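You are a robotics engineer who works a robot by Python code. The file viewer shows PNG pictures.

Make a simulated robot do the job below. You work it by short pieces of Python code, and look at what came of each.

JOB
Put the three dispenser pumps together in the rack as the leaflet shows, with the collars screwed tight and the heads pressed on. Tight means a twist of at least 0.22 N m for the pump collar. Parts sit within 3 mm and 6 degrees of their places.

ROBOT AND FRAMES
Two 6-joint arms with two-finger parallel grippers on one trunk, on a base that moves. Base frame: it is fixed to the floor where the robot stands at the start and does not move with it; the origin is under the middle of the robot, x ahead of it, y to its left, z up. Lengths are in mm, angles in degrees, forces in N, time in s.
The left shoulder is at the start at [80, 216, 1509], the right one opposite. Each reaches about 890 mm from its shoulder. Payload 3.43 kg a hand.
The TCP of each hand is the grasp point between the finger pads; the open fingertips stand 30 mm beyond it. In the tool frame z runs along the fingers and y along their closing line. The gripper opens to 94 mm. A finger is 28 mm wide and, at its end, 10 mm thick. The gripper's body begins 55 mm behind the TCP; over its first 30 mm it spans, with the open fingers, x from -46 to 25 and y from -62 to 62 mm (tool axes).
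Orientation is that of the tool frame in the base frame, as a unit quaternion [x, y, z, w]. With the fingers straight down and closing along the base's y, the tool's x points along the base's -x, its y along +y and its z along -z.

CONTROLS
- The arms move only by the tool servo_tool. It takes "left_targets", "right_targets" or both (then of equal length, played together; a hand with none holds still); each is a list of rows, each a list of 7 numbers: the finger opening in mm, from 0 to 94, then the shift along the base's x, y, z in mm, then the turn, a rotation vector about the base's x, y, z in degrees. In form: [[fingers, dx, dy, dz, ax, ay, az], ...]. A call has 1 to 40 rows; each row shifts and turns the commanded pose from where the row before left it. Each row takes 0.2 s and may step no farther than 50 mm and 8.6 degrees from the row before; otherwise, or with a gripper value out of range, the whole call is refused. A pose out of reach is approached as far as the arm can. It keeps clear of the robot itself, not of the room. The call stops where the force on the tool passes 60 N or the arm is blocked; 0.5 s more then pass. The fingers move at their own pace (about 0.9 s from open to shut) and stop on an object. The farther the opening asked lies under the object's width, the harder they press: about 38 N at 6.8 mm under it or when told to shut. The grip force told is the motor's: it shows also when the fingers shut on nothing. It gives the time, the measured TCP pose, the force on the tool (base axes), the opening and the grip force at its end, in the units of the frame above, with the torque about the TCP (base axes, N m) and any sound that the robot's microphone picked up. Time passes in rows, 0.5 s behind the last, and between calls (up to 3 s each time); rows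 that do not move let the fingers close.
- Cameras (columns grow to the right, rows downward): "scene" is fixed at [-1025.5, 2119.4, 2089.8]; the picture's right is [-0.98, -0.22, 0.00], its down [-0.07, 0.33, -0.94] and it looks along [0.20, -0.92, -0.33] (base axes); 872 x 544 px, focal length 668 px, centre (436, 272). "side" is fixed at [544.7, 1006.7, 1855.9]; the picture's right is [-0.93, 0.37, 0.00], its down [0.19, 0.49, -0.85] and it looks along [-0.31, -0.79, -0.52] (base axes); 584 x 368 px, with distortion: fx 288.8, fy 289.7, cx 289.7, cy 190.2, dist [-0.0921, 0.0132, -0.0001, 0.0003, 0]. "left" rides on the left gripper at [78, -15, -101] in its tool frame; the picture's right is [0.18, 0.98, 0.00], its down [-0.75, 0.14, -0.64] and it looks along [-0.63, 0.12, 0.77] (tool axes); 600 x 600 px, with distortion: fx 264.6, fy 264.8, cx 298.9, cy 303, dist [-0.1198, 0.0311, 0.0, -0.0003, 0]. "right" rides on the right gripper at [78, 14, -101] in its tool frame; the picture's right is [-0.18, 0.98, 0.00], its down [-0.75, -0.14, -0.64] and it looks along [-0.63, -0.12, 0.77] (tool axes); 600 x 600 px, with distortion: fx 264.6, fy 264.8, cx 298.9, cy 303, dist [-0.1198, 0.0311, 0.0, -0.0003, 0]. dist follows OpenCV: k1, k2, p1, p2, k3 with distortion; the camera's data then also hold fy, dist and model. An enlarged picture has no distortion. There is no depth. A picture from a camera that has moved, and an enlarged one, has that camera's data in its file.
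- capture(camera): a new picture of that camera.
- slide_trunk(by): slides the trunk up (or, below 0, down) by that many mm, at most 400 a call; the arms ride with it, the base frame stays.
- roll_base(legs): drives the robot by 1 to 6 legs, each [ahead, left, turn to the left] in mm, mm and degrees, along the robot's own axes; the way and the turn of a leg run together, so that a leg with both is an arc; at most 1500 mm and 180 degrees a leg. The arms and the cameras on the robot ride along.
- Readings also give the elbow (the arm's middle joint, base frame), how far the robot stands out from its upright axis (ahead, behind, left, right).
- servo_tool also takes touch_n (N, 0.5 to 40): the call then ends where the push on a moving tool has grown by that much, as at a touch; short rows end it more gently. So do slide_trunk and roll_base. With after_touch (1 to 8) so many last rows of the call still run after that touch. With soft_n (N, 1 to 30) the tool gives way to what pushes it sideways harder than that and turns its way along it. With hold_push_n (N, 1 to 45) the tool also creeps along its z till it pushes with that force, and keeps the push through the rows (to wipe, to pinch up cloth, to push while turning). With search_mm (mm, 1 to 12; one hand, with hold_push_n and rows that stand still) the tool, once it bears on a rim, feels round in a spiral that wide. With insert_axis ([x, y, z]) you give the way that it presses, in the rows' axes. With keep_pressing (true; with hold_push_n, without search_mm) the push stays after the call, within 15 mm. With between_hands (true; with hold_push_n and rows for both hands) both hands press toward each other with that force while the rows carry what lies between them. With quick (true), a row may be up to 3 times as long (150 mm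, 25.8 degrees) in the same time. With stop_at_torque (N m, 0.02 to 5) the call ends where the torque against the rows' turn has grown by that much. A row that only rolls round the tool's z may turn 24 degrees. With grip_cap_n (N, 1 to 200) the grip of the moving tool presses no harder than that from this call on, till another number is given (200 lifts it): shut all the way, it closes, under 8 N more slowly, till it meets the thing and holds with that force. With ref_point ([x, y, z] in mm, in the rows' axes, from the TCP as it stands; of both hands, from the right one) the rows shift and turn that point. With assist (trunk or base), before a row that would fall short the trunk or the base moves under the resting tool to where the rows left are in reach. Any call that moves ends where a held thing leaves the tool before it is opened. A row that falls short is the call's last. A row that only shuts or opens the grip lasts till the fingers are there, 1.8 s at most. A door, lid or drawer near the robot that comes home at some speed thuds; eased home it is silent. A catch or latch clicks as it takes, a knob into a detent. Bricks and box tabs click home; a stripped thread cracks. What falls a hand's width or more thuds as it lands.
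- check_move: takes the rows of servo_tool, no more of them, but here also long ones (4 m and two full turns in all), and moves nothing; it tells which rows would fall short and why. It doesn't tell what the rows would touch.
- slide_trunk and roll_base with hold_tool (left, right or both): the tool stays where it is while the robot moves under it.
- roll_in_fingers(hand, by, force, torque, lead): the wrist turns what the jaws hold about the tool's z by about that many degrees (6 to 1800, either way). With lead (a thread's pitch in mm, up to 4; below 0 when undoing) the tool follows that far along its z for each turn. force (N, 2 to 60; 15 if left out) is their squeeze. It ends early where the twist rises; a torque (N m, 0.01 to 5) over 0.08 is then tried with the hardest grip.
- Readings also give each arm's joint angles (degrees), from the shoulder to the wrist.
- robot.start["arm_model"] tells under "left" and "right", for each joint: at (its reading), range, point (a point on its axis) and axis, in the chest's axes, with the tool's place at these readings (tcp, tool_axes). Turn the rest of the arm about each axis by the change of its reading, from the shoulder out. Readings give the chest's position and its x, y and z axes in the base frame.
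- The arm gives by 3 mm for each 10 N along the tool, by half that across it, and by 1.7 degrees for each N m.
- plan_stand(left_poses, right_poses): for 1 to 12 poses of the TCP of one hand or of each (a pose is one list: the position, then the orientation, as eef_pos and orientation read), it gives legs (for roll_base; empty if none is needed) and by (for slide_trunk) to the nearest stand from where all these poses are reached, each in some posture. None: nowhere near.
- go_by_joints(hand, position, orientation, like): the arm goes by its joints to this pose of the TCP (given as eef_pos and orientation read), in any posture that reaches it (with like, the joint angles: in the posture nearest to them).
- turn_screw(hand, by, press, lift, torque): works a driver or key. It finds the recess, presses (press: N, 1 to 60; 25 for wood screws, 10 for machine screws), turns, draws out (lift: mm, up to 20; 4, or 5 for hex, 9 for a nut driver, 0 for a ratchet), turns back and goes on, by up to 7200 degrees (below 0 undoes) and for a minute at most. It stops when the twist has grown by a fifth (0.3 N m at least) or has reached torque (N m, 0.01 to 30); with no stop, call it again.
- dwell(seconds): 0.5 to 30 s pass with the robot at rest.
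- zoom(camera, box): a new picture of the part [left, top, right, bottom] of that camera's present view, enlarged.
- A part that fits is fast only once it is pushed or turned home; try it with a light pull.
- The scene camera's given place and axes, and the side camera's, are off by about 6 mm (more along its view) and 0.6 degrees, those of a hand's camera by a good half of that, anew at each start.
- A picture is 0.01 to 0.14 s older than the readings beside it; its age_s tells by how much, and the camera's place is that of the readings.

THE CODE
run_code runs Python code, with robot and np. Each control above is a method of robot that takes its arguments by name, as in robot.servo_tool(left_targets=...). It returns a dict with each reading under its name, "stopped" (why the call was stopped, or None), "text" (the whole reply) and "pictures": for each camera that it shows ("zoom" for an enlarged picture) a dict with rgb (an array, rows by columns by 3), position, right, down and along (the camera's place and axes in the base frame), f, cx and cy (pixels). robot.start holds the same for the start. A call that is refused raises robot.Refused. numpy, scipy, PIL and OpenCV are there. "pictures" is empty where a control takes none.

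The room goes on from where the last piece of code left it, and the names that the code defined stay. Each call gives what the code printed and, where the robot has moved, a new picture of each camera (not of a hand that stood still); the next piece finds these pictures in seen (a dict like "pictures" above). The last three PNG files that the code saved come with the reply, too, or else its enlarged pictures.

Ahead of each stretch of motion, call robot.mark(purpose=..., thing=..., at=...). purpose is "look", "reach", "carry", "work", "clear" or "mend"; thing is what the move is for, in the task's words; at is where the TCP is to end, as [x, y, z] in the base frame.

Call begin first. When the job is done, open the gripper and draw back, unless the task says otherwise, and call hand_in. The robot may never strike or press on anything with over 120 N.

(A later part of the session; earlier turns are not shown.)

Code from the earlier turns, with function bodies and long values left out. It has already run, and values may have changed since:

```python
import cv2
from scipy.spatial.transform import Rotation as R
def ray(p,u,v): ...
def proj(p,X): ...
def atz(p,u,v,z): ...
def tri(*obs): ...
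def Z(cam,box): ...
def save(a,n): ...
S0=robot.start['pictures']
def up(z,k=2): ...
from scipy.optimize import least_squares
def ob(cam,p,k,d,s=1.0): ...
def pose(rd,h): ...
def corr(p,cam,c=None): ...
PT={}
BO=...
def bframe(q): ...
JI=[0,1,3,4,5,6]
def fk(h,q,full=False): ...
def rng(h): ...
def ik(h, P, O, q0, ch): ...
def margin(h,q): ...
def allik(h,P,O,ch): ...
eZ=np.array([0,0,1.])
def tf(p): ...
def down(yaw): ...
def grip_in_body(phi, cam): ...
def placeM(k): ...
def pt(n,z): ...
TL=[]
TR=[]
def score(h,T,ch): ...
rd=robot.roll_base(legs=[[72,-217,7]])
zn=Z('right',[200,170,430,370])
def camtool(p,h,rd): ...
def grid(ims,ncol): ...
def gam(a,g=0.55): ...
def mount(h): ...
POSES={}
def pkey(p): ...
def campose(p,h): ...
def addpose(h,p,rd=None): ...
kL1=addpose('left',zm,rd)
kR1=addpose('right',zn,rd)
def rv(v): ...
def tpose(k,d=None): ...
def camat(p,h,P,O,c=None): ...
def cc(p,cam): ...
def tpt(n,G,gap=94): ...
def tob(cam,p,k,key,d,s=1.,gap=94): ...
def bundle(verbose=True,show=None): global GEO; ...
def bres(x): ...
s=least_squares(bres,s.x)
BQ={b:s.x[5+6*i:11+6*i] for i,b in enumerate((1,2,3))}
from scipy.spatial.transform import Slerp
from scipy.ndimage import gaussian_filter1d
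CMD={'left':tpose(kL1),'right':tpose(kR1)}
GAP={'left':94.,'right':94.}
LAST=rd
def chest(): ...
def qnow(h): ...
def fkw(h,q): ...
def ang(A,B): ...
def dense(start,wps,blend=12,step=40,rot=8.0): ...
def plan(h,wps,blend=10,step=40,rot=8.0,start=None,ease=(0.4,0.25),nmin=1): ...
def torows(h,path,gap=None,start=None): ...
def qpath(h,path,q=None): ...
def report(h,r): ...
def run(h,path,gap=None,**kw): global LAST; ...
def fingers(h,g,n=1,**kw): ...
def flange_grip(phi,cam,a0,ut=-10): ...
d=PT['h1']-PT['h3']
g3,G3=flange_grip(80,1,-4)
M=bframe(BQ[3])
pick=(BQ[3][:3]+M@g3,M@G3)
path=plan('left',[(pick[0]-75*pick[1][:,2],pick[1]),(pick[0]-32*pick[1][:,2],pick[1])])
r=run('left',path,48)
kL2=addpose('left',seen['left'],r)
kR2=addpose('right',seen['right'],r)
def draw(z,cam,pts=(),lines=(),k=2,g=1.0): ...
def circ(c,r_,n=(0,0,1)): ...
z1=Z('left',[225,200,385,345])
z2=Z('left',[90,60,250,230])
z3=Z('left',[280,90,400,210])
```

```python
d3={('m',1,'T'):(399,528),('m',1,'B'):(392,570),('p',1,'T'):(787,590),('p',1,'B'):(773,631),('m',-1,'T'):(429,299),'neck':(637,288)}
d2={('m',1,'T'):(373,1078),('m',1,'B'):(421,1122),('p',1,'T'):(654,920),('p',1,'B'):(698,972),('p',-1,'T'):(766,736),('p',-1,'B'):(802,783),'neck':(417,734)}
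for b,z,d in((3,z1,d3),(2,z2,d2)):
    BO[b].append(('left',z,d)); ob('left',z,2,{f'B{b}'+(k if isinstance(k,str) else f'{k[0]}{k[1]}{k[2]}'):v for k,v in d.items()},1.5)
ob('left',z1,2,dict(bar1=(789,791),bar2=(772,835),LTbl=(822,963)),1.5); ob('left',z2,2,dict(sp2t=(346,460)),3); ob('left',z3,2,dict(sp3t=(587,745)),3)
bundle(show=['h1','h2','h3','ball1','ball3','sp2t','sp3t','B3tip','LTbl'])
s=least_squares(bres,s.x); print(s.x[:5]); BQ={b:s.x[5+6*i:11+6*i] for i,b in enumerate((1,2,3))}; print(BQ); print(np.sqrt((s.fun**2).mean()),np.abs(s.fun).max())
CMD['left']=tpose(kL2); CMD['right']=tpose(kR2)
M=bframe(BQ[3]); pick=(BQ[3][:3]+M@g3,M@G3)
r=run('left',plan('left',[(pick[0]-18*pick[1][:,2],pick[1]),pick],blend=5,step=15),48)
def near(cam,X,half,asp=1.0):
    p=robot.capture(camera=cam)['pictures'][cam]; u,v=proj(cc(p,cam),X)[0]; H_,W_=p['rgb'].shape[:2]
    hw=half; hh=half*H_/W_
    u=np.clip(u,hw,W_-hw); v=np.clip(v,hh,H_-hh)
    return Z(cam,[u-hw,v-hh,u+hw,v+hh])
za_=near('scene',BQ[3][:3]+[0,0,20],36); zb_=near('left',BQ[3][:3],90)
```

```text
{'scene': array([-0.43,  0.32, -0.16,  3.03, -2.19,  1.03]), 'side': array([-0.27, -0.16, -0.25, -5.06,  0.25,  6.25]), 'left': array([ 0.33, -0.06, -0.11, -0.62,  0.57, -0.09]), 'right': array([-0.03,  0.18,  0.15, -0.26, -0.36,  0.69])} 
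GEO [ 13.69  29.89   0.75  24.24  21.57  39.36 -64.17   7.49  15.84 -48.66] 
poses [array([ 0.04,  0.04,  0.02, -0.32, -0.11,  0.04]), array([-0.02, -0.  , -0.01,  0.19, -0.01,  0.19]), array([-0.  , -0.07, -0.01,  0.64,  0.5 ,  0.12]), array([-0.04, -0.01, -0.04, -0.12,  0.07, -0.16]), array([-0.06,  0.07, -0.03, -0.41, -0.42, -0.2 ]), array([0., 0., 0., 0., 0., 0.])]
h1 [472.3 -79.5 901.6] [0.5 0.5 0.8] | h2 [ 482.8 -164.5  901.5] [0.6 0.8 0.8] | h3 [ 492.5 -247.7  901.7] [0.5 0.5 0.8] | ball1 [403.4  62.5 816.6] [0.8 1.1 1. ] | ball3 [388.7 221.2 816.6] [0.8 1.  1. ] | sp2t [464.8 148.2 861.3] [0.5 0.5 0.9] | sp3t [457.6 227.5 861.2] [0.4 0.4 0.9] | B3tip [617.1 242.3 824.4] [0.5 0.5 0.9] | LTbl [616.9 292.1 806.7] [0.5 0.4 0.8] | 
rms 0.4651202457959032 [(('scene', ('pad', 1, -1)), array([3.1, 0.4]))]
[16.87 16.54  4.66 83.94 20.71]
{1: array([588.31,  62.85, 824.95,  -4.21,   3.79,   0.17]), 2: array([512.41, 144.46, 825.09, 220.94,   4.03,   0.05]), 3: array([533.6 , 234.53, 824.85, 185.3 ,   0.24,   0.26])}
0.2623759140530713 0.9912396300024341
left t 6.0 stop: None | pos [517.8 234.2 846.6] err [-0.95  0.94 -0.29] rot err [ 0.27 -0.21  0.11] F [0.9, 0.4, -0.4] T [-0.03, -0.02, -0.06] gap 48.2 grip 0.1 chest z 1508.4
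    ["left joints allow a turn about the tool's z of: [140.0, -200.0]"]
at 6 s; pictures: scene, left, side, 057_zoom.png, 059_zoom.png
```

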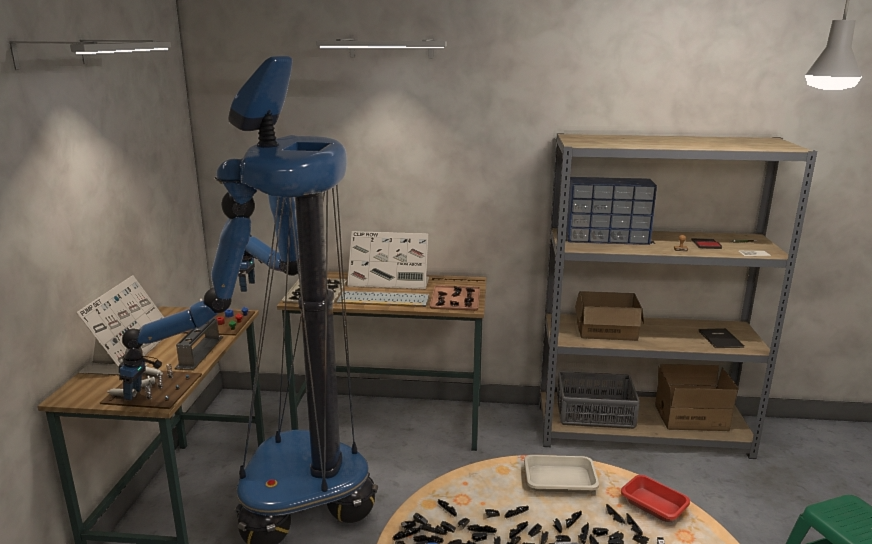

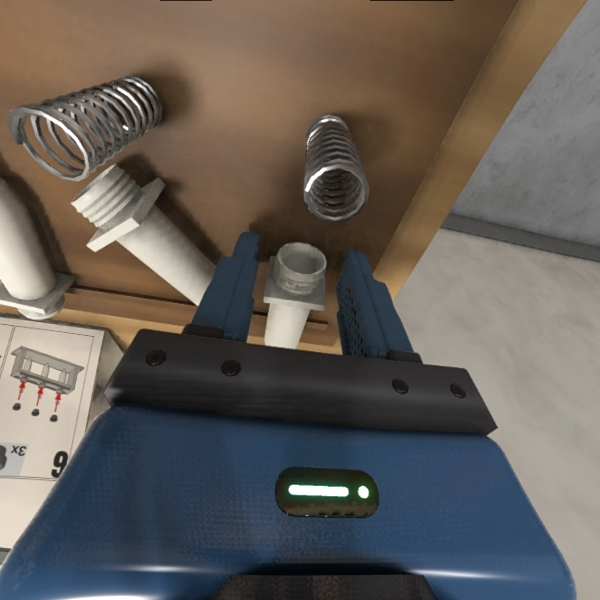

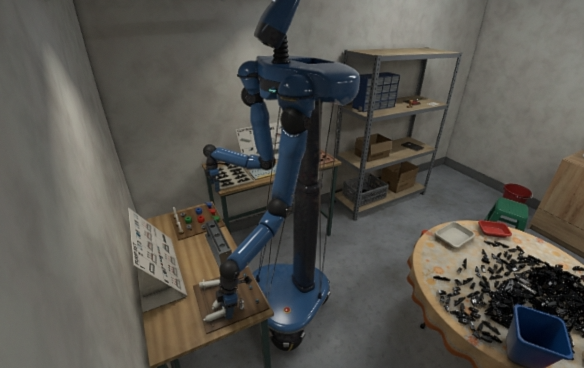

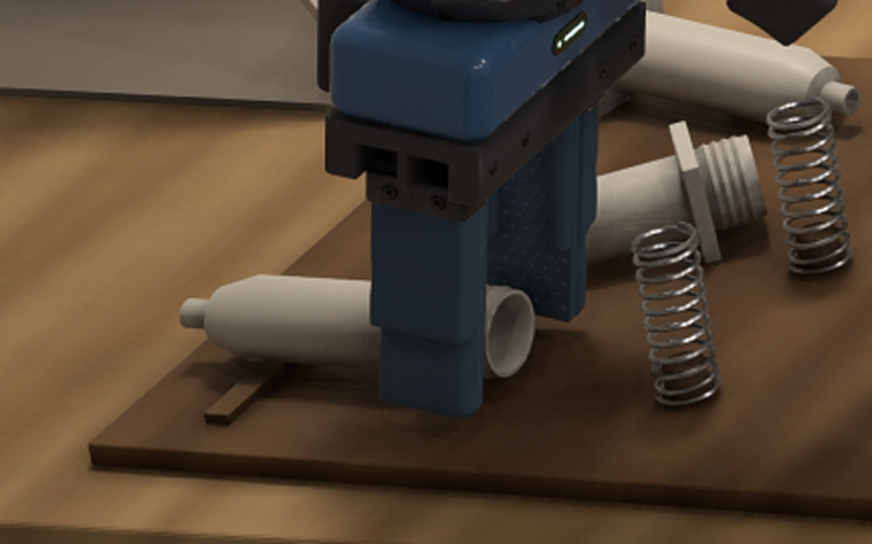

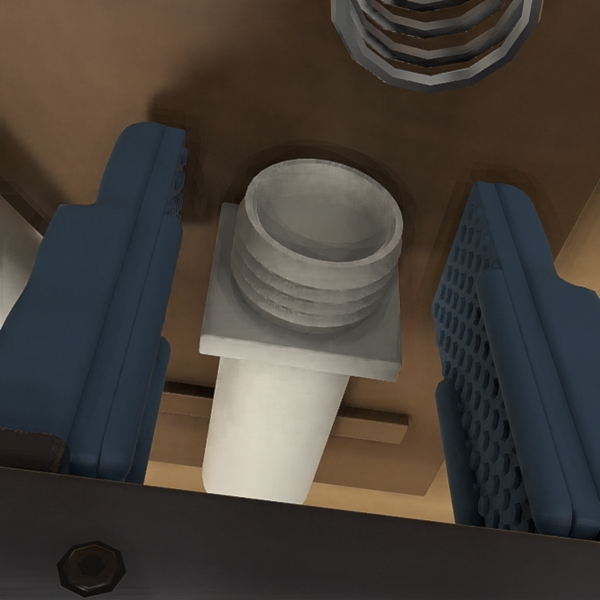

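```python
r=fingers('left',28)
YAW=6.95; eX=np.array([np.cos(np.radians(YAW)),np.sin(np.radians(YAW)),0]); eY=np.array([-eX[1],eX[0],0])
hc=(PT['h1']+PT['h2']+PT['h3'])/3; HOLE={1:hc+85*eY,2:hc.copy(),3:hc-85*eY}; print(HOLE)
def toolpts(gap):
    L=[]
    for sy in(-1,1):
        for sx in(-1,1):
            L+=[[14*sx,sy*(gap/2+10),30],[14*sx,sy*gap/2,30],[14*sx,sy*(gap/2+16),5],[14*sx,sy*(gap/2+16),-25]]
        L+=[[25,sy*50,-55],[-25,sy*50,-55],[-46,sy*30,-62],[25,sy*50,-105],[-46,sy*30,-105]]
    for dx in(-20,25):
        for dy in(-35,35):
            for dz in(-35,18): L.append([78+dx,dy,-101+dz])
    for d in np.vstack([np.eye(3),-np.eye(3)]): L.append(np.array([0,0,-205])+45*d)
    return np.array(L,float)
TOPZ={1:905,2:905,3:905}; SPR={1,2,3}
def clear(X):
    # least distance of points X to the table, rack, springs and leaflet
    T=np.stack([(X-hc)@eX,(X-hc)@eY,X[:,2]],1); out={}
    def box(lo,hi): return np.linalg.norm(np.maximum(0,np.maximum(np.array(lo)-T,T-np.array(hi))),axis=1).min()
    out['table']=box([-100,-460,0],[450,460,807]); out['rack']=box([-30,-136,800],[30,136,905])
    out['bodies']=box([45,200,800],[190,410,842])
    for i in SPR:
        c=PT[f'sp{i}t']-hc; out[f'sp{i}']=box([c@eX-9,c@eY-9,800],[c@eX+9,c@eY+9,863])
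    for i in(1,2,3):
        y=85*(2-i); out[f'top{i}']=box([-17,y-17,900],[17,y+17,TOPZ[i]])
    m=np.abs(T[:,1])<240
    out['leaf']=((215-T[m,0])*0.82+(T[m,2]-803)*0.57).min() if m.any() else 999
    return out
def pathclear(path,gap,held=None,skip=0):
    w={}
    for i,(p,o) in enumerate(path):
        if i<skip: continue
        L=toolpts(gap) if held is None else np.vstack([toolpts(gap),held])
        for k,v in clear(L@o.T+p).items():
            if k not in w or v<w[k][0]: w[k]=(round(float(v)),i)
    return w
def bodypts(g,G):
    L=[[-84,0,0]]+[[a,w,u] for a,r_ in((-65,13.5),(-30,13.5),(0,24),(21,15)) for w,u in((r_,0),(-r_,0),(0,r_),(0,-r_))]
    return (np.array(L,float)-g)@G
def jpath(h,qa,qb,n=14): return [fkw(h,qa+(qb-qa)*t) for t in np.linspace(0,1,n+1)[1:-1]]
Mp=placeM(0); place=(HOLE[3]+Mp@g3,Mp@G3)
lift=(pick[0]+90*eZ,pick[1]); pre=(place[0]+125*eZ,place[1]); pre2=(place[0]+96*eZ,place[1])
qa,e=ik('left',*lift,qnow('left'),chest()); qb,e2=ik('left',*pre,[-60,-7,90,-85,-60,-85],chest()); print(qa,qb,e,e2)
path=plan('left',[lift]+jpath('left',qa,qb)+[pre,pre2],blend=14)
Q,w=qpath('left',path); print(len(path),w,np.abs(np.diff(Q,axis=0)).max(0)); print(pathclear(path,34,bodypts(g3,G3),skip=3))
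print(np.array([p for p,o in path]).round()[::3])
print(robot.check_move(left_targets=torows('left',path))['text'])
zb_=near('left',BQ[3][:3],70)
```

```text
left t 7.5 stop: None | pos [518.  234.3 847. ] err [-0.75  1.04  0.11] rot err [ 0.3  -0.21 -0.23] F [0.2, -0.4, -0.5] T [-0.05, 0.03, -0.01] gap 33.1 grip 22.5 chest z 1508.4
    ["left joints allow a turn about the tool's z of: [140.0, -200.0]"]
{1: array([472.24, -79.5 , 901.59]), 2: array([ 482.53, -163.88,  901.59]), 3: array([ 492.81, -248.25,  901.59])}
[ 24.64   8.11  85.64   4.58 -85.14 -26.47] [-72.69  -4.52  89.04 -81.23 -71.89 -87.47] 0.000800036314702776 0.0001732314124340218
28 (np.float64(30.5), 3, array([ 20.,   7.,  86.,   0., -84., -30.])) [4.29 1.37 8.2  3.79 7.16 2.69]
{'table': (67, 10), 'rack': (9, 27), 'bodies': (32, 10), 'sp1': (64, 10), 'sp2': (55, 6), 'sp3': (61, 3), 'top1': (55, 15), 'top2': (33, 22), 'top3': (9, 27), 'leaf': (80, 8)}
[[ 519.  233.  863.]
 [ 526.  211.  933.]
 [ 541.  158.  928.]
 [ 552.  104.  931.]
 [ 559.   48.  941.]
 [ 560.  -13.  957.]
 [ 551.  -80.  978.]
 [ 529. -152. 1003.]
 [ 489. -225. 1031.]
 [ 471. -251. 1013.]]
left hand would fall short: row 24, 25, 26, 27 (row 24: the arm would meet the robot's body; short by 27.0 mm and 8.0 degrees; no clear posture reaches the last pose from here; it does with the base -71.0 mm ahead and -71.0 to the left; it does with the tool turned by [-5.0, -1.0, -30.0] degrees about the base axes; with assist the robot looks for a place from which the rows are in reach)
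at 8 s; pictures: scene, left, side, 064_zoom.png
```

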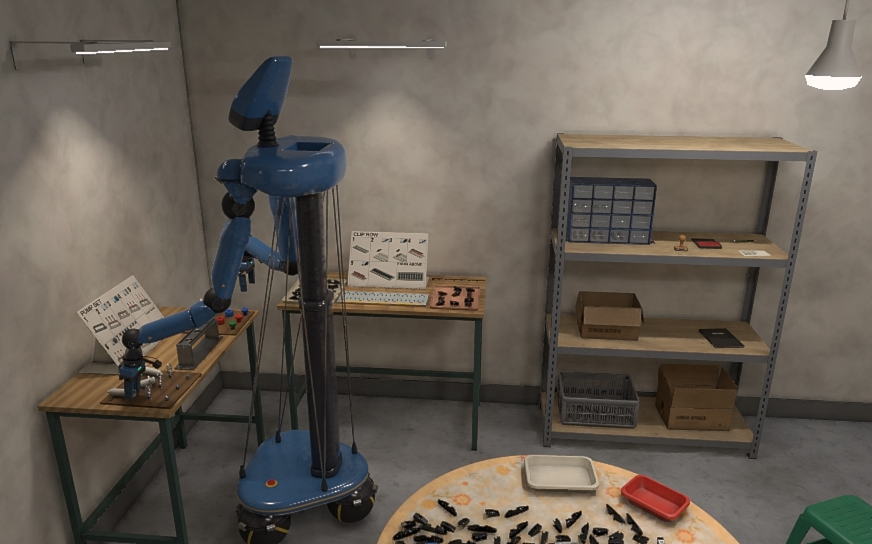

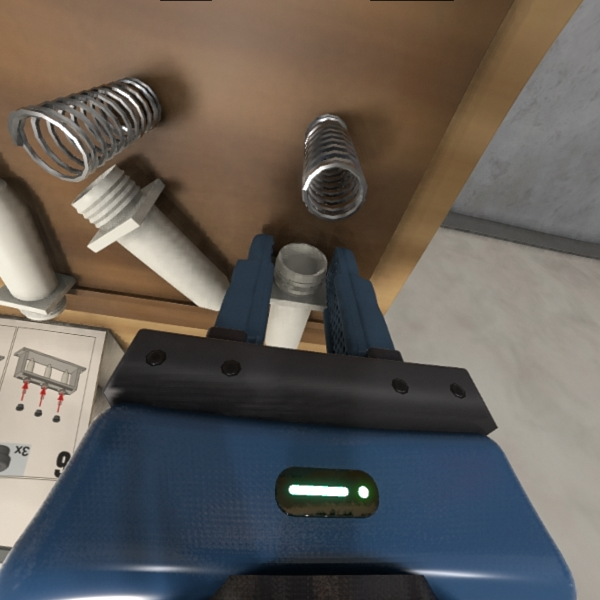

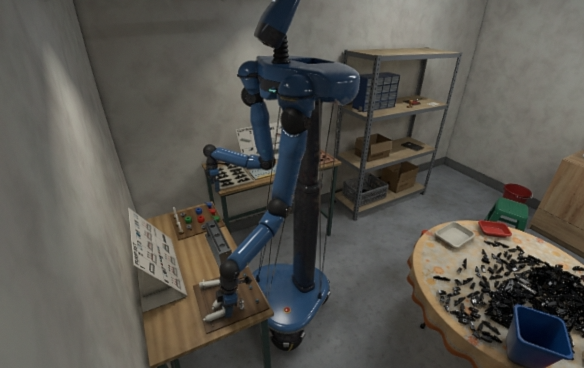

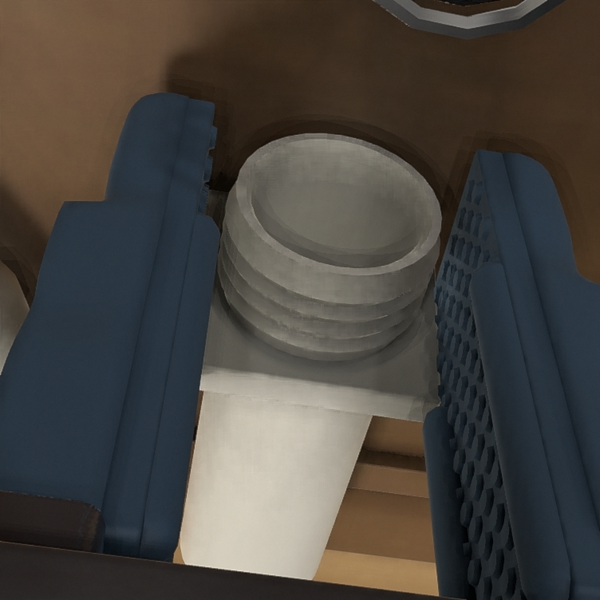

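```python
def carry_path(hole,k,g,G,q0,start=None,qs=None):
    start=start or CMD['left']
    Mp=placeM(k); place=(HOLE[hole]+Mp@g,Mp@G)
    lift=(start[0]+90*eZ,start[1]); pre=(place[0]+125*eZ,place[1]); pre2=(place[0]+96*eZ,place[1])
    qa,e=ik('left',*lift,qnow('left') if qs is None else qs,chest()); qb,e2=ik('left',*pre,q0,chest())
    return plan('left',[lift]+jpath('left',qa,qb)+[pre,pre2],blend=14,start=start),place,qb,e2
for hole in (1,2,3):
    for k,q0 in((0,[-60,-7,90,-85,-60,-85]),(-1,[0,-7,90,90,-60,-200]),(-1,[0,-7,90,-90,60,-20])):
        path,place,qb,e2=carry_path(hole,k,g3,G3,q0)
        full=path+plan('left',[(place[0]+5*eZ,place[1])],start=path[-1])
        print(hole,k,qb.round(),round(e2),len(full),allik('left',*place,chest()))
        if len(full)<=40: print('   ',robot.check_move(left_targets=torows('left',full))['text'])
```

```text
1 0 [-55. -28. 108. -85. -54. -84.] 0 33 [(array([ -55.,  -19.,   76., -101.,  -55.,  -57.]), 47), (array([-55., -19.,  76.,  79.,  55., 123.]), 47)]
    every row is in reach
1 -1 [  15.   -3.   87.   78. -104. -278.] 0 44 [(array([ 15.,   8.,  50.,  73., -97.,  55.]), 18), (array([  15.,    8.,   50., -107.,   97., -125.]), 18)]
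1 -1 [  15.   -3.   87. -102.  104.  -98.] 0 41 [(array([ 15.,   8.,  50.,  73., -97.,  55.]), 18), (array([  15.,    8.,   50., -107.,   97., -125.]), 18)]
2 0 [-67. -17. 100. -82. -66. -87.] 0 33 [(array([-67.,  -8.,  68.,  87.,  65., 119.]), 40), (array([-67.,  -8.,  68., -93., -65., -61.]), 40)]
    left hand would fall short: row 26, 27, 30, 31 (row 26: the arm would meet the robot's body; short by 16.0 mm and 6.0 degrees; no clear posture reaches the last pose from here; it does with the base -100.0 mm ahead and 0.0 to the left; it does with the tool turned by [-1.0, -11.0, -10.0] degrees about the base axes; with assist the robot looks for a place from which the rows are in reach)
2 -1 [   0.   -5.   89.   80.  -90. -275.] 0 44 [(array([  0.,   5.,  53.,  81., -85.,  58.]), 30), (array([   0.,    5.,   53.,  -99.,   85., -121.]), 30)]
2 -1 [   0.   -5.   89. -100.   90.  -95.] 0 41 [(array([  0.,   5.,  53.,  81., -85.,  58.]), 30), (array([   0.,    5.,   53.,  -99.,   85., -121.]), 30)]
3 0 [-73.  -5.  89. -81. -72. -87.] 0 33 [(array([-73.,   5.,  53.,  89.,  70., 120.]), 34), (array([-73.,   5.,  53., -90., -70., -60.]), 34)]
    left hand would fall short: row 24, 25, 26, 27, 30, 31 (row 24: the arm would meet the robot's body; short by 27.0 mm and 8.0 degrees; no clear posture reaches the last pose from here; it does with the base -71.0 mm ahead and -71.0 to the left; it does with the tool turned by [-5.0, -1.0, -30.0] degrees about the base axes; with assist the robot looks for a place from which the rows are in reach)
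3 -1 [ -15.   -3.   87.   81.  -75. -273.] 0 44 [(array([-15.,   7.,  50.,  89., -73.,  59.]), 42), (array([ -15.,    7.,   50.,  -91.,   73., -121.]), 42)]
3 -1 [-15.  -3.  87. -99.  75. -93.] 0 41 [(array([-15.,   7.,  50.,  89., -73.,  59.]), 42), (array([ -15.,    7.,   50.,  -91.,   73., -121.]), 42)]
at 8 s; pictures: scene, side
```

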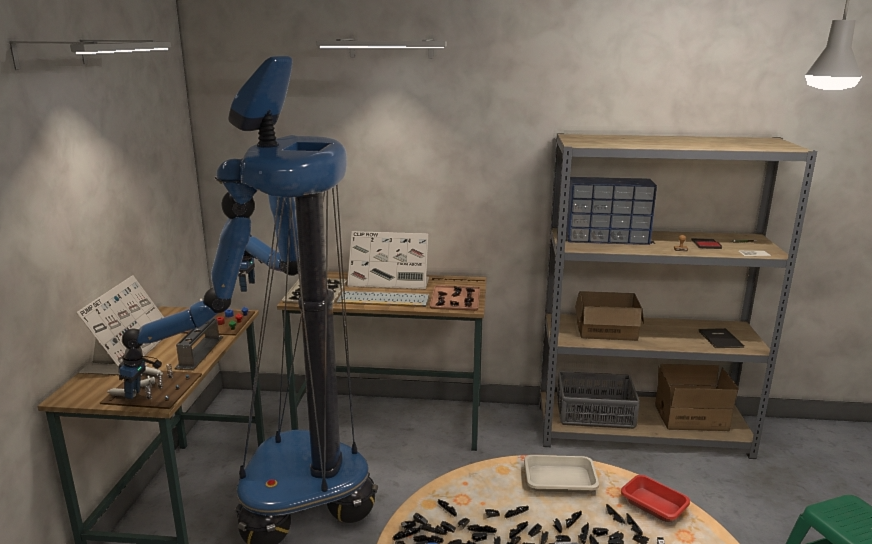

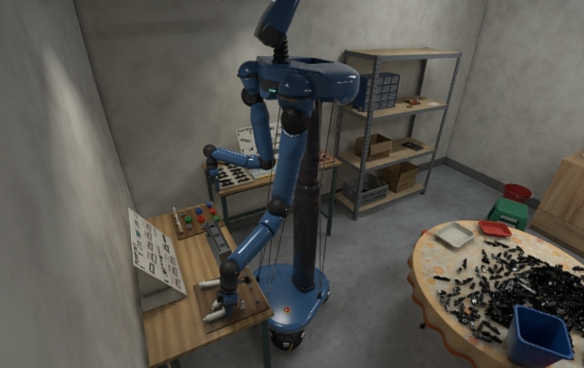

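```python
H0=dict(HOLE)
g2,G2=flange_grip(86,1,-7); g1,G1=flange_grip(88,-1,-4)
for hole,g,G in ((3,g3,G3),(2,g2,G2),(2,g3,G3),(3,g2,G2)):
    for dx in (20,30,40,55):
        HOLE[hole]=H0[hole]+dx*eX
        path,place,qb,e2=carry_path(hole,0,g,G,[-60,-7,90,-85,-60,-85])
        full=path+plan('left',[(place[0]+5*eZ,place[1])],start=path[-1])
        print(hole,round(g[0]),dx,robot.check_move(left_targets=torows('left',full))['text'][:130])
    HOLE[hole]=H0[hole]
print(tf(np.array(chest()[:3])))
for dx in (25,35,45):
    ch=np.array(chest()); ch[:3]-=dx*eX
    M=bframe(BQ[1]); print(dx,'b1',allik('left',BQ[1][:3]+M@g1,M@G1,ch)[:1],'p3',allik('right',pt('p3t',885),down(YAW),ch)[:1],'bu3',allik('right',pt('bu3',840),down(YAW),ch)[:1])
```

```text
3 15 20 left hand would fall short: row 24, 25, 26, 27, 28, 30, 31 (row 24: the arm would meet the robot's body; short by 6.0 mm and 2.0 d
3 15 30 left hand would fall short: row 25, 26, 27, 30, 31, 33 (row 25: the arm would meet the robot's body; short by 27.0 mm and 7.0 degr
3 15 40 left hand would fall short: row 25, 26, 27, 30, 31 (row 25: the arm would meet the robot's body; short by 16.0 mm and 4.0 degrees;
3 15 55 left hand would fall short: row 26, 27, 30, 31, 32, 33 (row 26: the arm would meet the robot's body; short by 21.0 mm and 5.0 degr
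2 9 20 left hand would fall short: row 30, 31 (row 30: the arm would meet the robot's body; short by 7.0 mm and 0.0 degrees; no clear pos
2 9 30 every row is in reach
2 9 40 every row is in reach
2 9 55 every row is in reach
2 15 20 every row is in reach
2 15 30 every row is in reach
2 15 40 every row is in reach
2 15 55 every row is in reach
3 9 20 left hand would fall short: row 24, 25, 26, 27, 30, 31, 32, 33 (row 24: the arm would meet the robot's body; short by 10.0 mm and 
3 9 30 left hand would fall short: row 25, 26, 27, 30, 31, 32, 33 (row 25: the arm would meet the robot's body; short by 31.0 mm and 8.0 
3 9 40 left hand would fall short: row 25, 26, 27, 30, 31, 32, 33 (row 25: the arm would meet the robot's body; short by 20.0 mm and 5.0 
3 9 55 left hand would fall short: row 26, 27, 30, 31, 32, 33 (row 26: the arm would meet the robot's body; short by 24.0 mm and 6.0 degr
[-399.64    5.87 1508.4 ]
25 b1 [(array([ -1.,  28.,  40.,   0., -66., -10.]), 38)] p3 [(array([ 20.,  37.,  32.,  -0., -69., -19.]), 30)] bu3 [(array([ 20.,  31.,  33.,  -0., -64., -20.]), 31)]
35 b1 [(array([ -1.,  31.,  35.,   0., -64., -10.]), 33)] p3 [(array([ 19.,  41.,  23.,  -0., -64., -19.]), 21)] bu3 [(array([ 20.,  36.,  24.,  -0., -60., -20.]), 22)]
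45 b1 [(array([ -1.,  35.,  27.,   0., -60., -10.]), 25)] p3 [] bu3 []
at 8 s; pictures: scene, side
```

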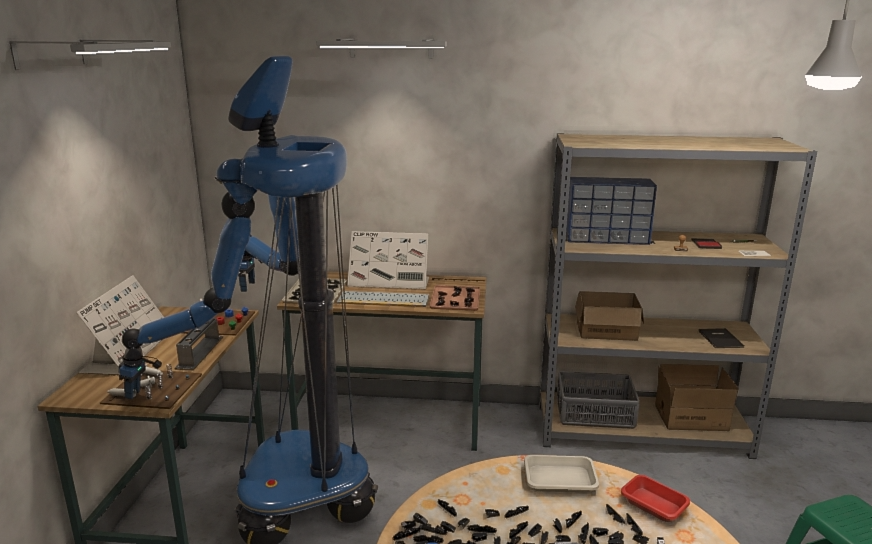

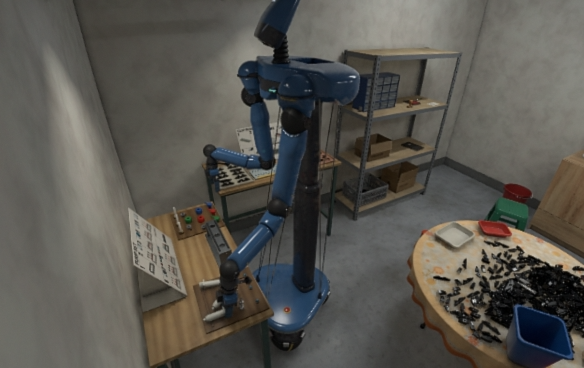

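```python
for dx,dy in ((25,85),(30,80),(25,70)):
    ch=np.array(chest()); ch[:3]-=dx*eX+dy*eY; print('stand',dx,dy)
    for b,g,G in((1,g1,G1),(2,g2,G2)):
        M=bframe(BQ[b]); print('  b',b,allik('left',BQ[b][:3]+M@g,M@G,ch)[:1])
    print('  L',score('left',[t for t in TL if t[0][0] in 's' or t[0][:4]=='ball' or t[0][-3:] in('955','010')],ch),'R',score('right',TR,ch))
    for hole,g,G in((3,g3,G3),(2,g2,G2)):
        HOLE[hole]=H0[hole]+dx*eX+dy*eY
        path,place,qb,e2=carry_path(hole,0,g,G,[-60,-7,90,-85,-60,-85])
        full=path+plan('left',[(place[0]+5*eZ,place[1])],start=path[-1])
        print('  ',hole,robot.check_move(left_targets=torows('left',full))['text'][:130]); HOLE[hole]=H0[hole]
q=cc(seen['right'] if 'right' in seen else zn,'right'); print(atz(q,230,108,0), tri((q,122,162),(cc(S0['right'],'right'),83,287)))
```

```text
stand 25 85
  b 1 [(array([  9.,  29.,  37.,   1., -65., -20.]), 35)]
  b 2 [(array([ 22.,  17.,  57.,   0., -74.,  12.]), 41)]
  L (6, 'h11010') R (3, 'h31035')
   3 every row is in reach
   2 every row is in reach
stand 30 80
  b 1 [(array([  8.,  31.,  35.,   0., -64., -20.]), 33)]
  b 2 [(array([ 21.,  18.,  56.,   0., -74.,  13.]), 41)]
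  L (6, 'h11010') R (3, 'h31035')
   3 every row is in reach
   2 every row is in reach
stand 25 70
  b 1 [(array([  7.,  29.,  39.,   0., -65., -18.]), 37)]
  b 2 [(array([ 20.,  16.,  59.,   0., -75.,  14.]), 40)]
  L (6, 'h11010') R (3, 'h31035')
   3 left hand would fall short: row 27, 31 (row 27: the arm would meet the robot's body; short by 6.0 mm and 1.0 degrees; no clear pos
   2 every row is in reach
[ 366.19 -750.92    0.  ] (array([ 390.61, -720.55,  778.18]), [1.561524293780755, 1.5615242937810774])
at 8 s; pictures: scene, side
```

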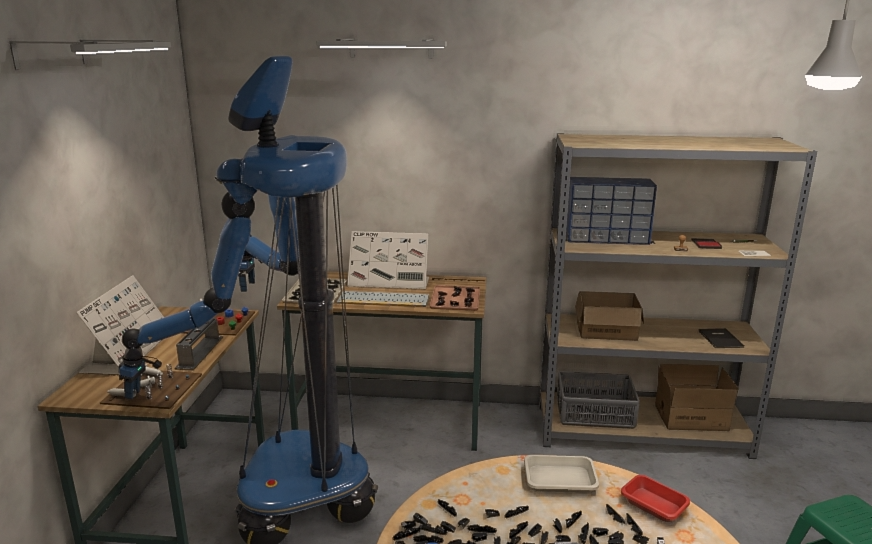

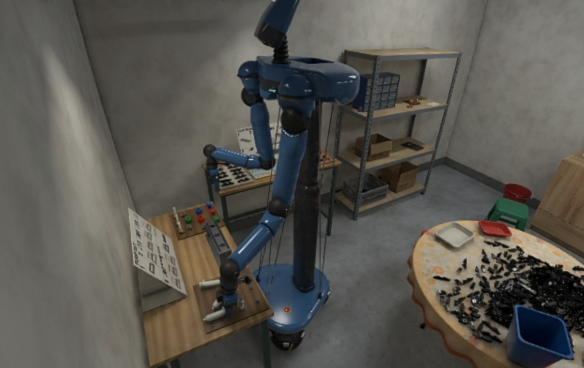

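```python
Mp=placeM(0); place=(HOLE[3]+Mp@g3,Mp@G3)
robot.mark(purpose='carry',thing='first pump body to the right hole of the rack',at=list(map(float,place[0])))
r=run('left',plan('left',[(CMD['left'][0]+85*eZ,CMD['left'][1])]))
c0=np.array(r['chest position'])
r=robot.roll_base(legs=[[-30,-88,0]]); LAST=r; print(r['text'])
# settled chest = measured chest less its sway
ax=np.array(r['chest axes']); sway=ax[2]*1450; sway[2]=0
dch=np.array(r['chest position'])-sway-c0; dch[2]=0; print(dch,sway)
for h in CMD: CMD[h]=(CMD[h][0]+dch,CMD[h][1])
pre=(place[0]+125*eZ,place[1]); pre2=(place[0]+98*eZ,place[1])
qb,e2=ik('left',*pre,[-60,-7,90,-85,-60,-85],chest())
path=plan('left',jpath('left',qnow('left'),qb)+[pre,pre2],blend=14)
Q,w=qpath('left',path); print(len(path),w); cl=pathclear(path,34,bodypts(g3,G3)); print(cl)
t=robot.check_move(left_targets=torows('left',path+plan('left',[(place[0]+5*eZ,place[1])],start=path[-1])))['text']; print(t)
if t.startswith('every') and min(v[0] for v in cl.values())>8:
    r=run('left',path)
    za_=near('scene',HOLE[3]+[0,0,50],50); zb_=near('left',HOLE[3]+[0,0,40],120)
```

```text
left t 9.0 stop: None | pos [517.8 234.4 933.4] err [-0.95  1.14  1.51] rot err [ 0.29 -0.1  -0.23] F [0.1, 0.3, 0.2] T [-0.02, -0.02, -0.02] gap 33.1 grip 23.0 chest z 1508.4
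    ["left joints allow a turn about the tool's z of: [140.0, -200.0]"]
time_s: 10.8
left_eef_pos: [498.1, 141.4, 932.6]
left_orientation: [-0.043, 0.995, 0.005, 0.087]
left_ft_force: [-0.3, 0.0, -0.7]
left_torque: [0.03, 0.01, 0.05]
left_finger_gap: 33.1
left_grip_force: 22.8
left_joint angles: [24.7, 7.9, 0.0, 85.1, 4.5, -84.1, -26.9]
left_elbow: [192.2, -28.6, 1154.6]
right_eef_pos: [406.4, -609.5, 998.6]
right_orientation: [-0.062, 0.998, 0.0, -0.001]
right_ft_force: [0.2, -0.2, -0.4]
right_torque: [0.0, -0.01, 0.02]
right_finger_gap: 93.9
right_grip_force: 0.1
right_joint angles: [31.4, -14.9, 0.0, 121.6, 0.0, -106.7, -31.4]
right_elbow: [121.9, -478.4, 1150.0]
trunk travel left (down, up): [-840.0, 0.0]
robot x, y, heading: [67.5, -302.1, 7.4]
stands out: [519.0, 396.0, 434.0, 413.0]
chest position: [65.1, -300.7, 1508.6]
chest axes: [[0.9923, 0.1235, 0.0003], [-0.1235, 0.9923, 0.0013], [-0.0001, -0.0013, 1.0]]
[-20.16 -91.72   0.  ] [-0.15 -1.89  0.  ]
26 (np.float64(31.3), 0, array([ 23.,   8.,  85.,   3., -84., -28.]))
{'table': (67, 8), 'rack': (7, 19), 'bodies': (35, 5), 'sp1': (25, 5), 'sp2': (36, 0), 'sp3': (71, 0), 'top1': (26, 12), 'top2': (22, 19), 'top3': (11, 25), 'leaf': (107, 3)}
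every row is in reach
at 11 s; pictures: scene, right, left, side
```

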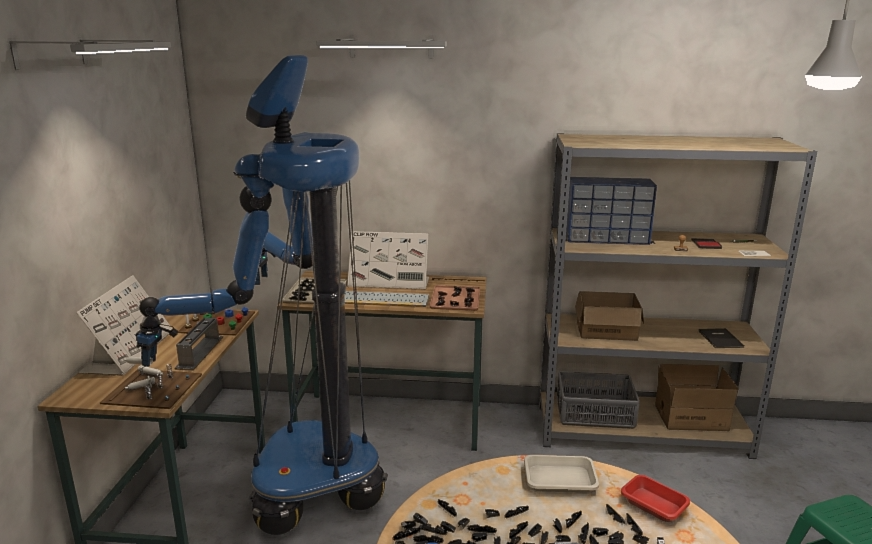

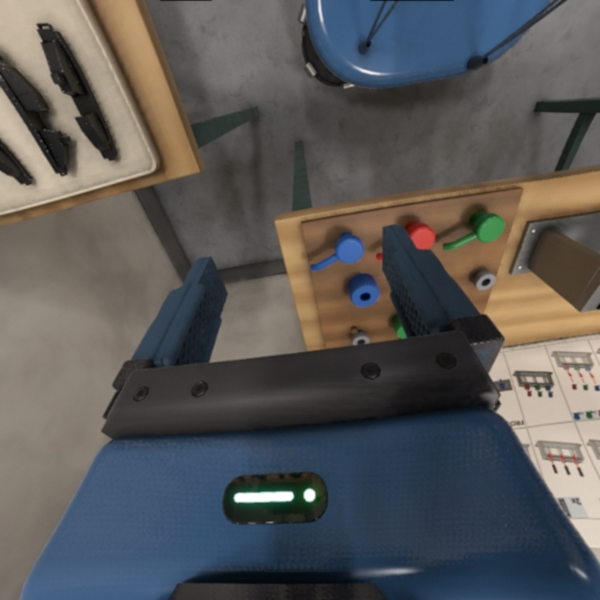

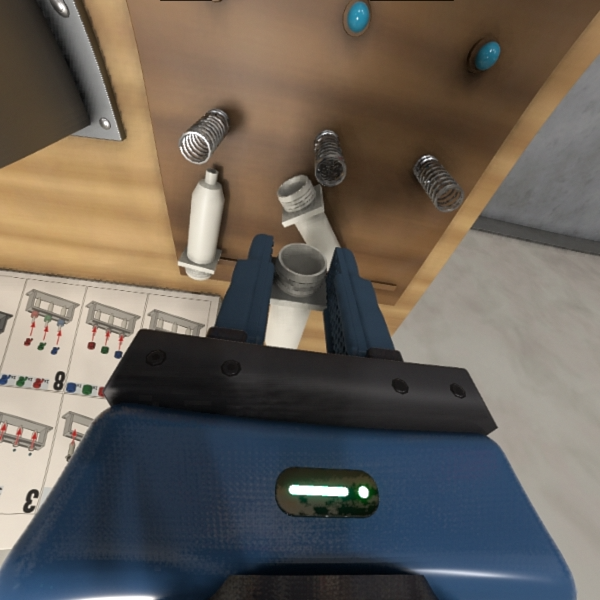

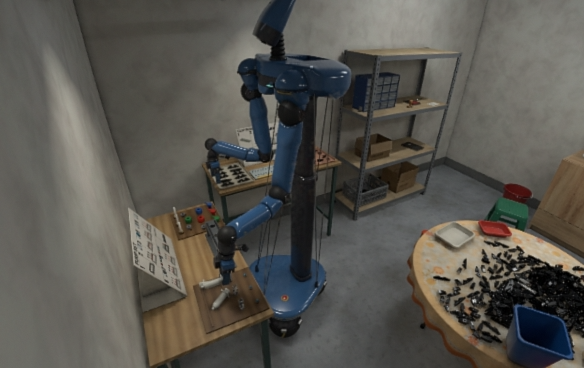

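```python
kL3=addpose('left',seen['left'],LAST); kR3=addpose('right',seen['right'],LAST)
y1=Z('left',[320,0,520,100]); y2=Z('left',[160,90,480,290]); y3=Z('left',[30,0,250,170])
def jarch(h,qa,qb,up_,n=14):
    ts=np.linspace(0,1,n+1)[1:-1]
    return [(p+eZ*up_*np.sin(np.pi*t),o) for (p,o),t in zip(jpath(h,qa,qb,n),ts)]
path=plan('left',jarch('left',qnow('left'),qb,35)+[pre,pre2],blend=14)
Q,w=qpath('left',path); print(len(path),w); cl=pathclear(path,34,bodypts(g3,G3)); print(cl)
t=robot.check_move(left_targets=torows('left',path))['text']; print(t)
if t.startswith('every') and min(v[0] for v in cl.values())>8:
    r=run('left',path)
    za_=near('scene',HOLE[3]+[0,0,50],50); zb_=near('left',HOLE[3]+[0,0,40],120)
```

```text
26 (np.float64(30.9), 0, array([ 23.,   8.,  85.,   3., -84., -28.]))
{'table': (79, 0), 'rack': (11, 25), 'bodies': (44, 0), 'sp1': (40, 2), 'sp2': (38, 0), 'sp3': (72, 0), 'top1': (54, 14), 'top2': (33, 19), 'top3': (11, 25), 'leaf': (116, 3)}
every row is in reach
left t 17.0 stop: None | pos [ 471.8 -250.5 1014.6] err [0.8  0.41 0.01] rot err [ 0.07  0.25 -0.45] F [0.0, -0.3, -0.6] T [0.0, -0.05, -0.03] gap 33.1 grip 22.5 chest z 1508.1
    ["left joints allow a turn about the tool's z of: [80.0, -250.0]"]
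at 17 s; pictures: scene, left, side, 100_zoom.png, 104_zoom.png, 106_zoom.png
```

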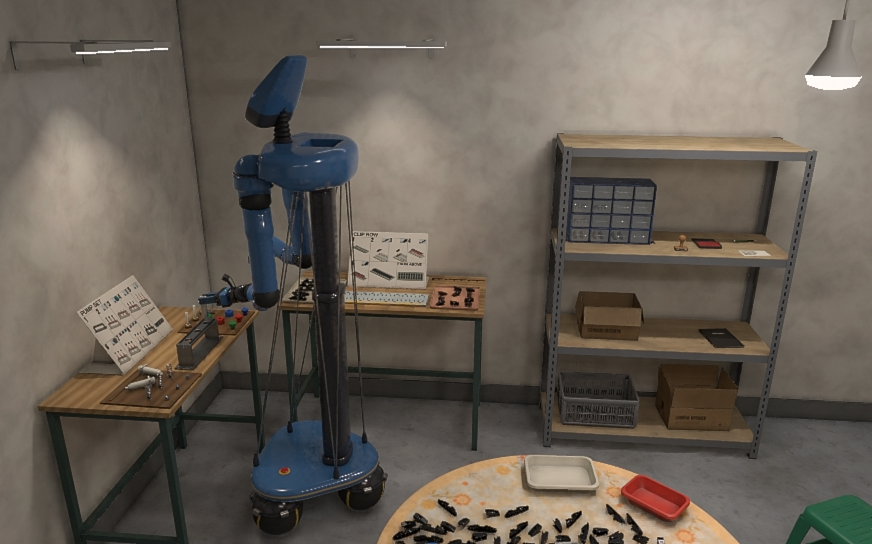

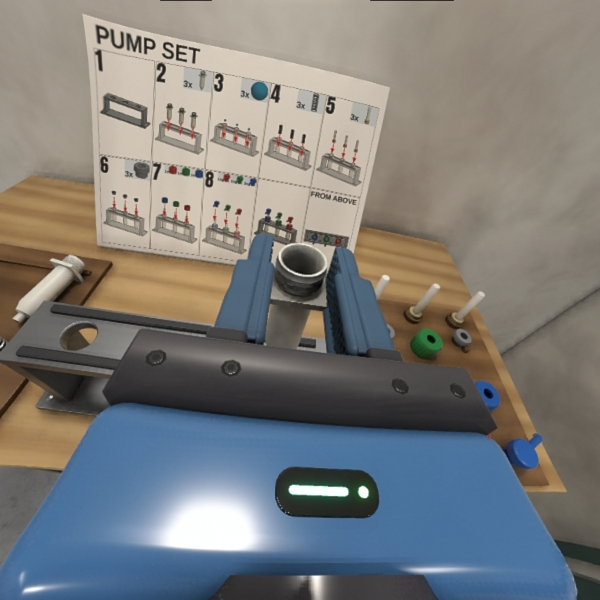

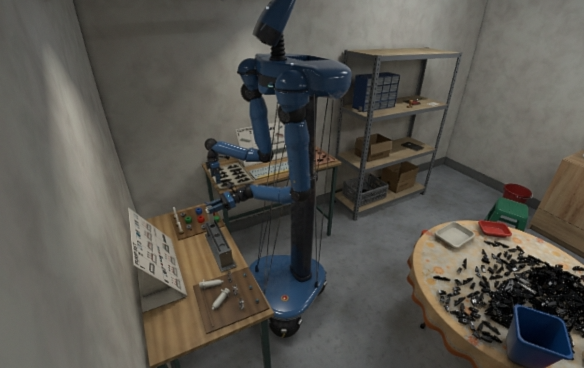

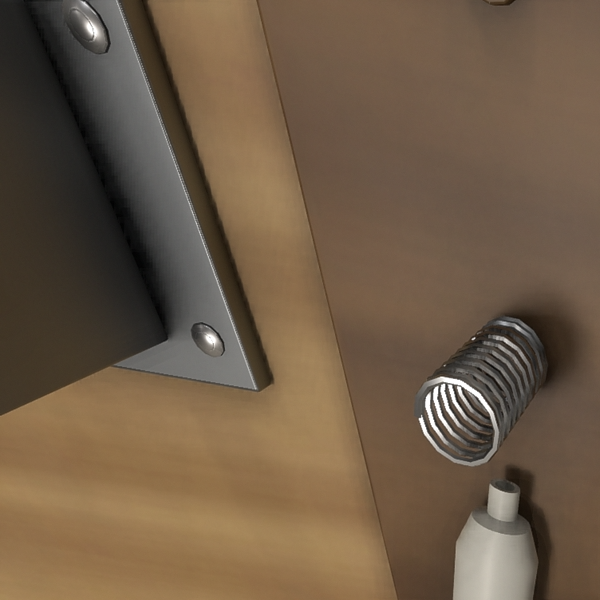

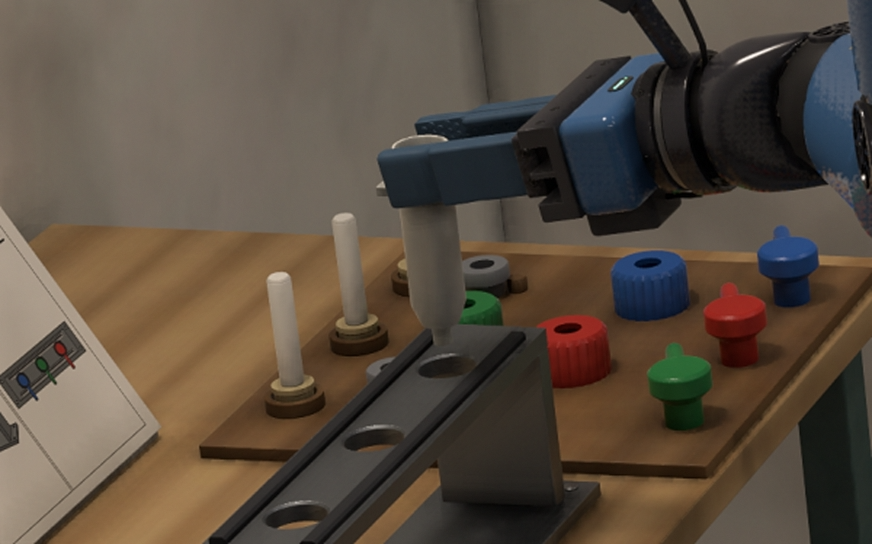

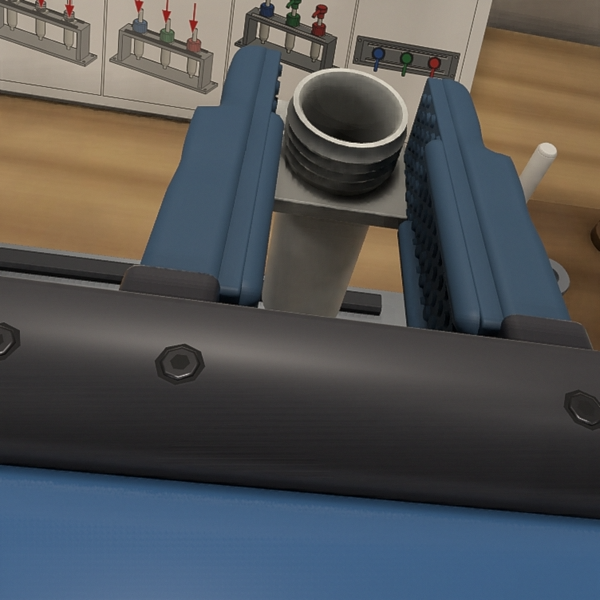

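```python
kL4=addpose('left',seen['left'],LAST)
save(up(Z('left',[200,60,395,255])),'lf1.png'); save(up(Z('left',[80,40,290,260])),'lf2.png'); save(up(Z('left',[255,180,365,270])),'lf3.png')
```

```text
at 17 s; pictures: lf1.png, lf2.png, lf3.png
```

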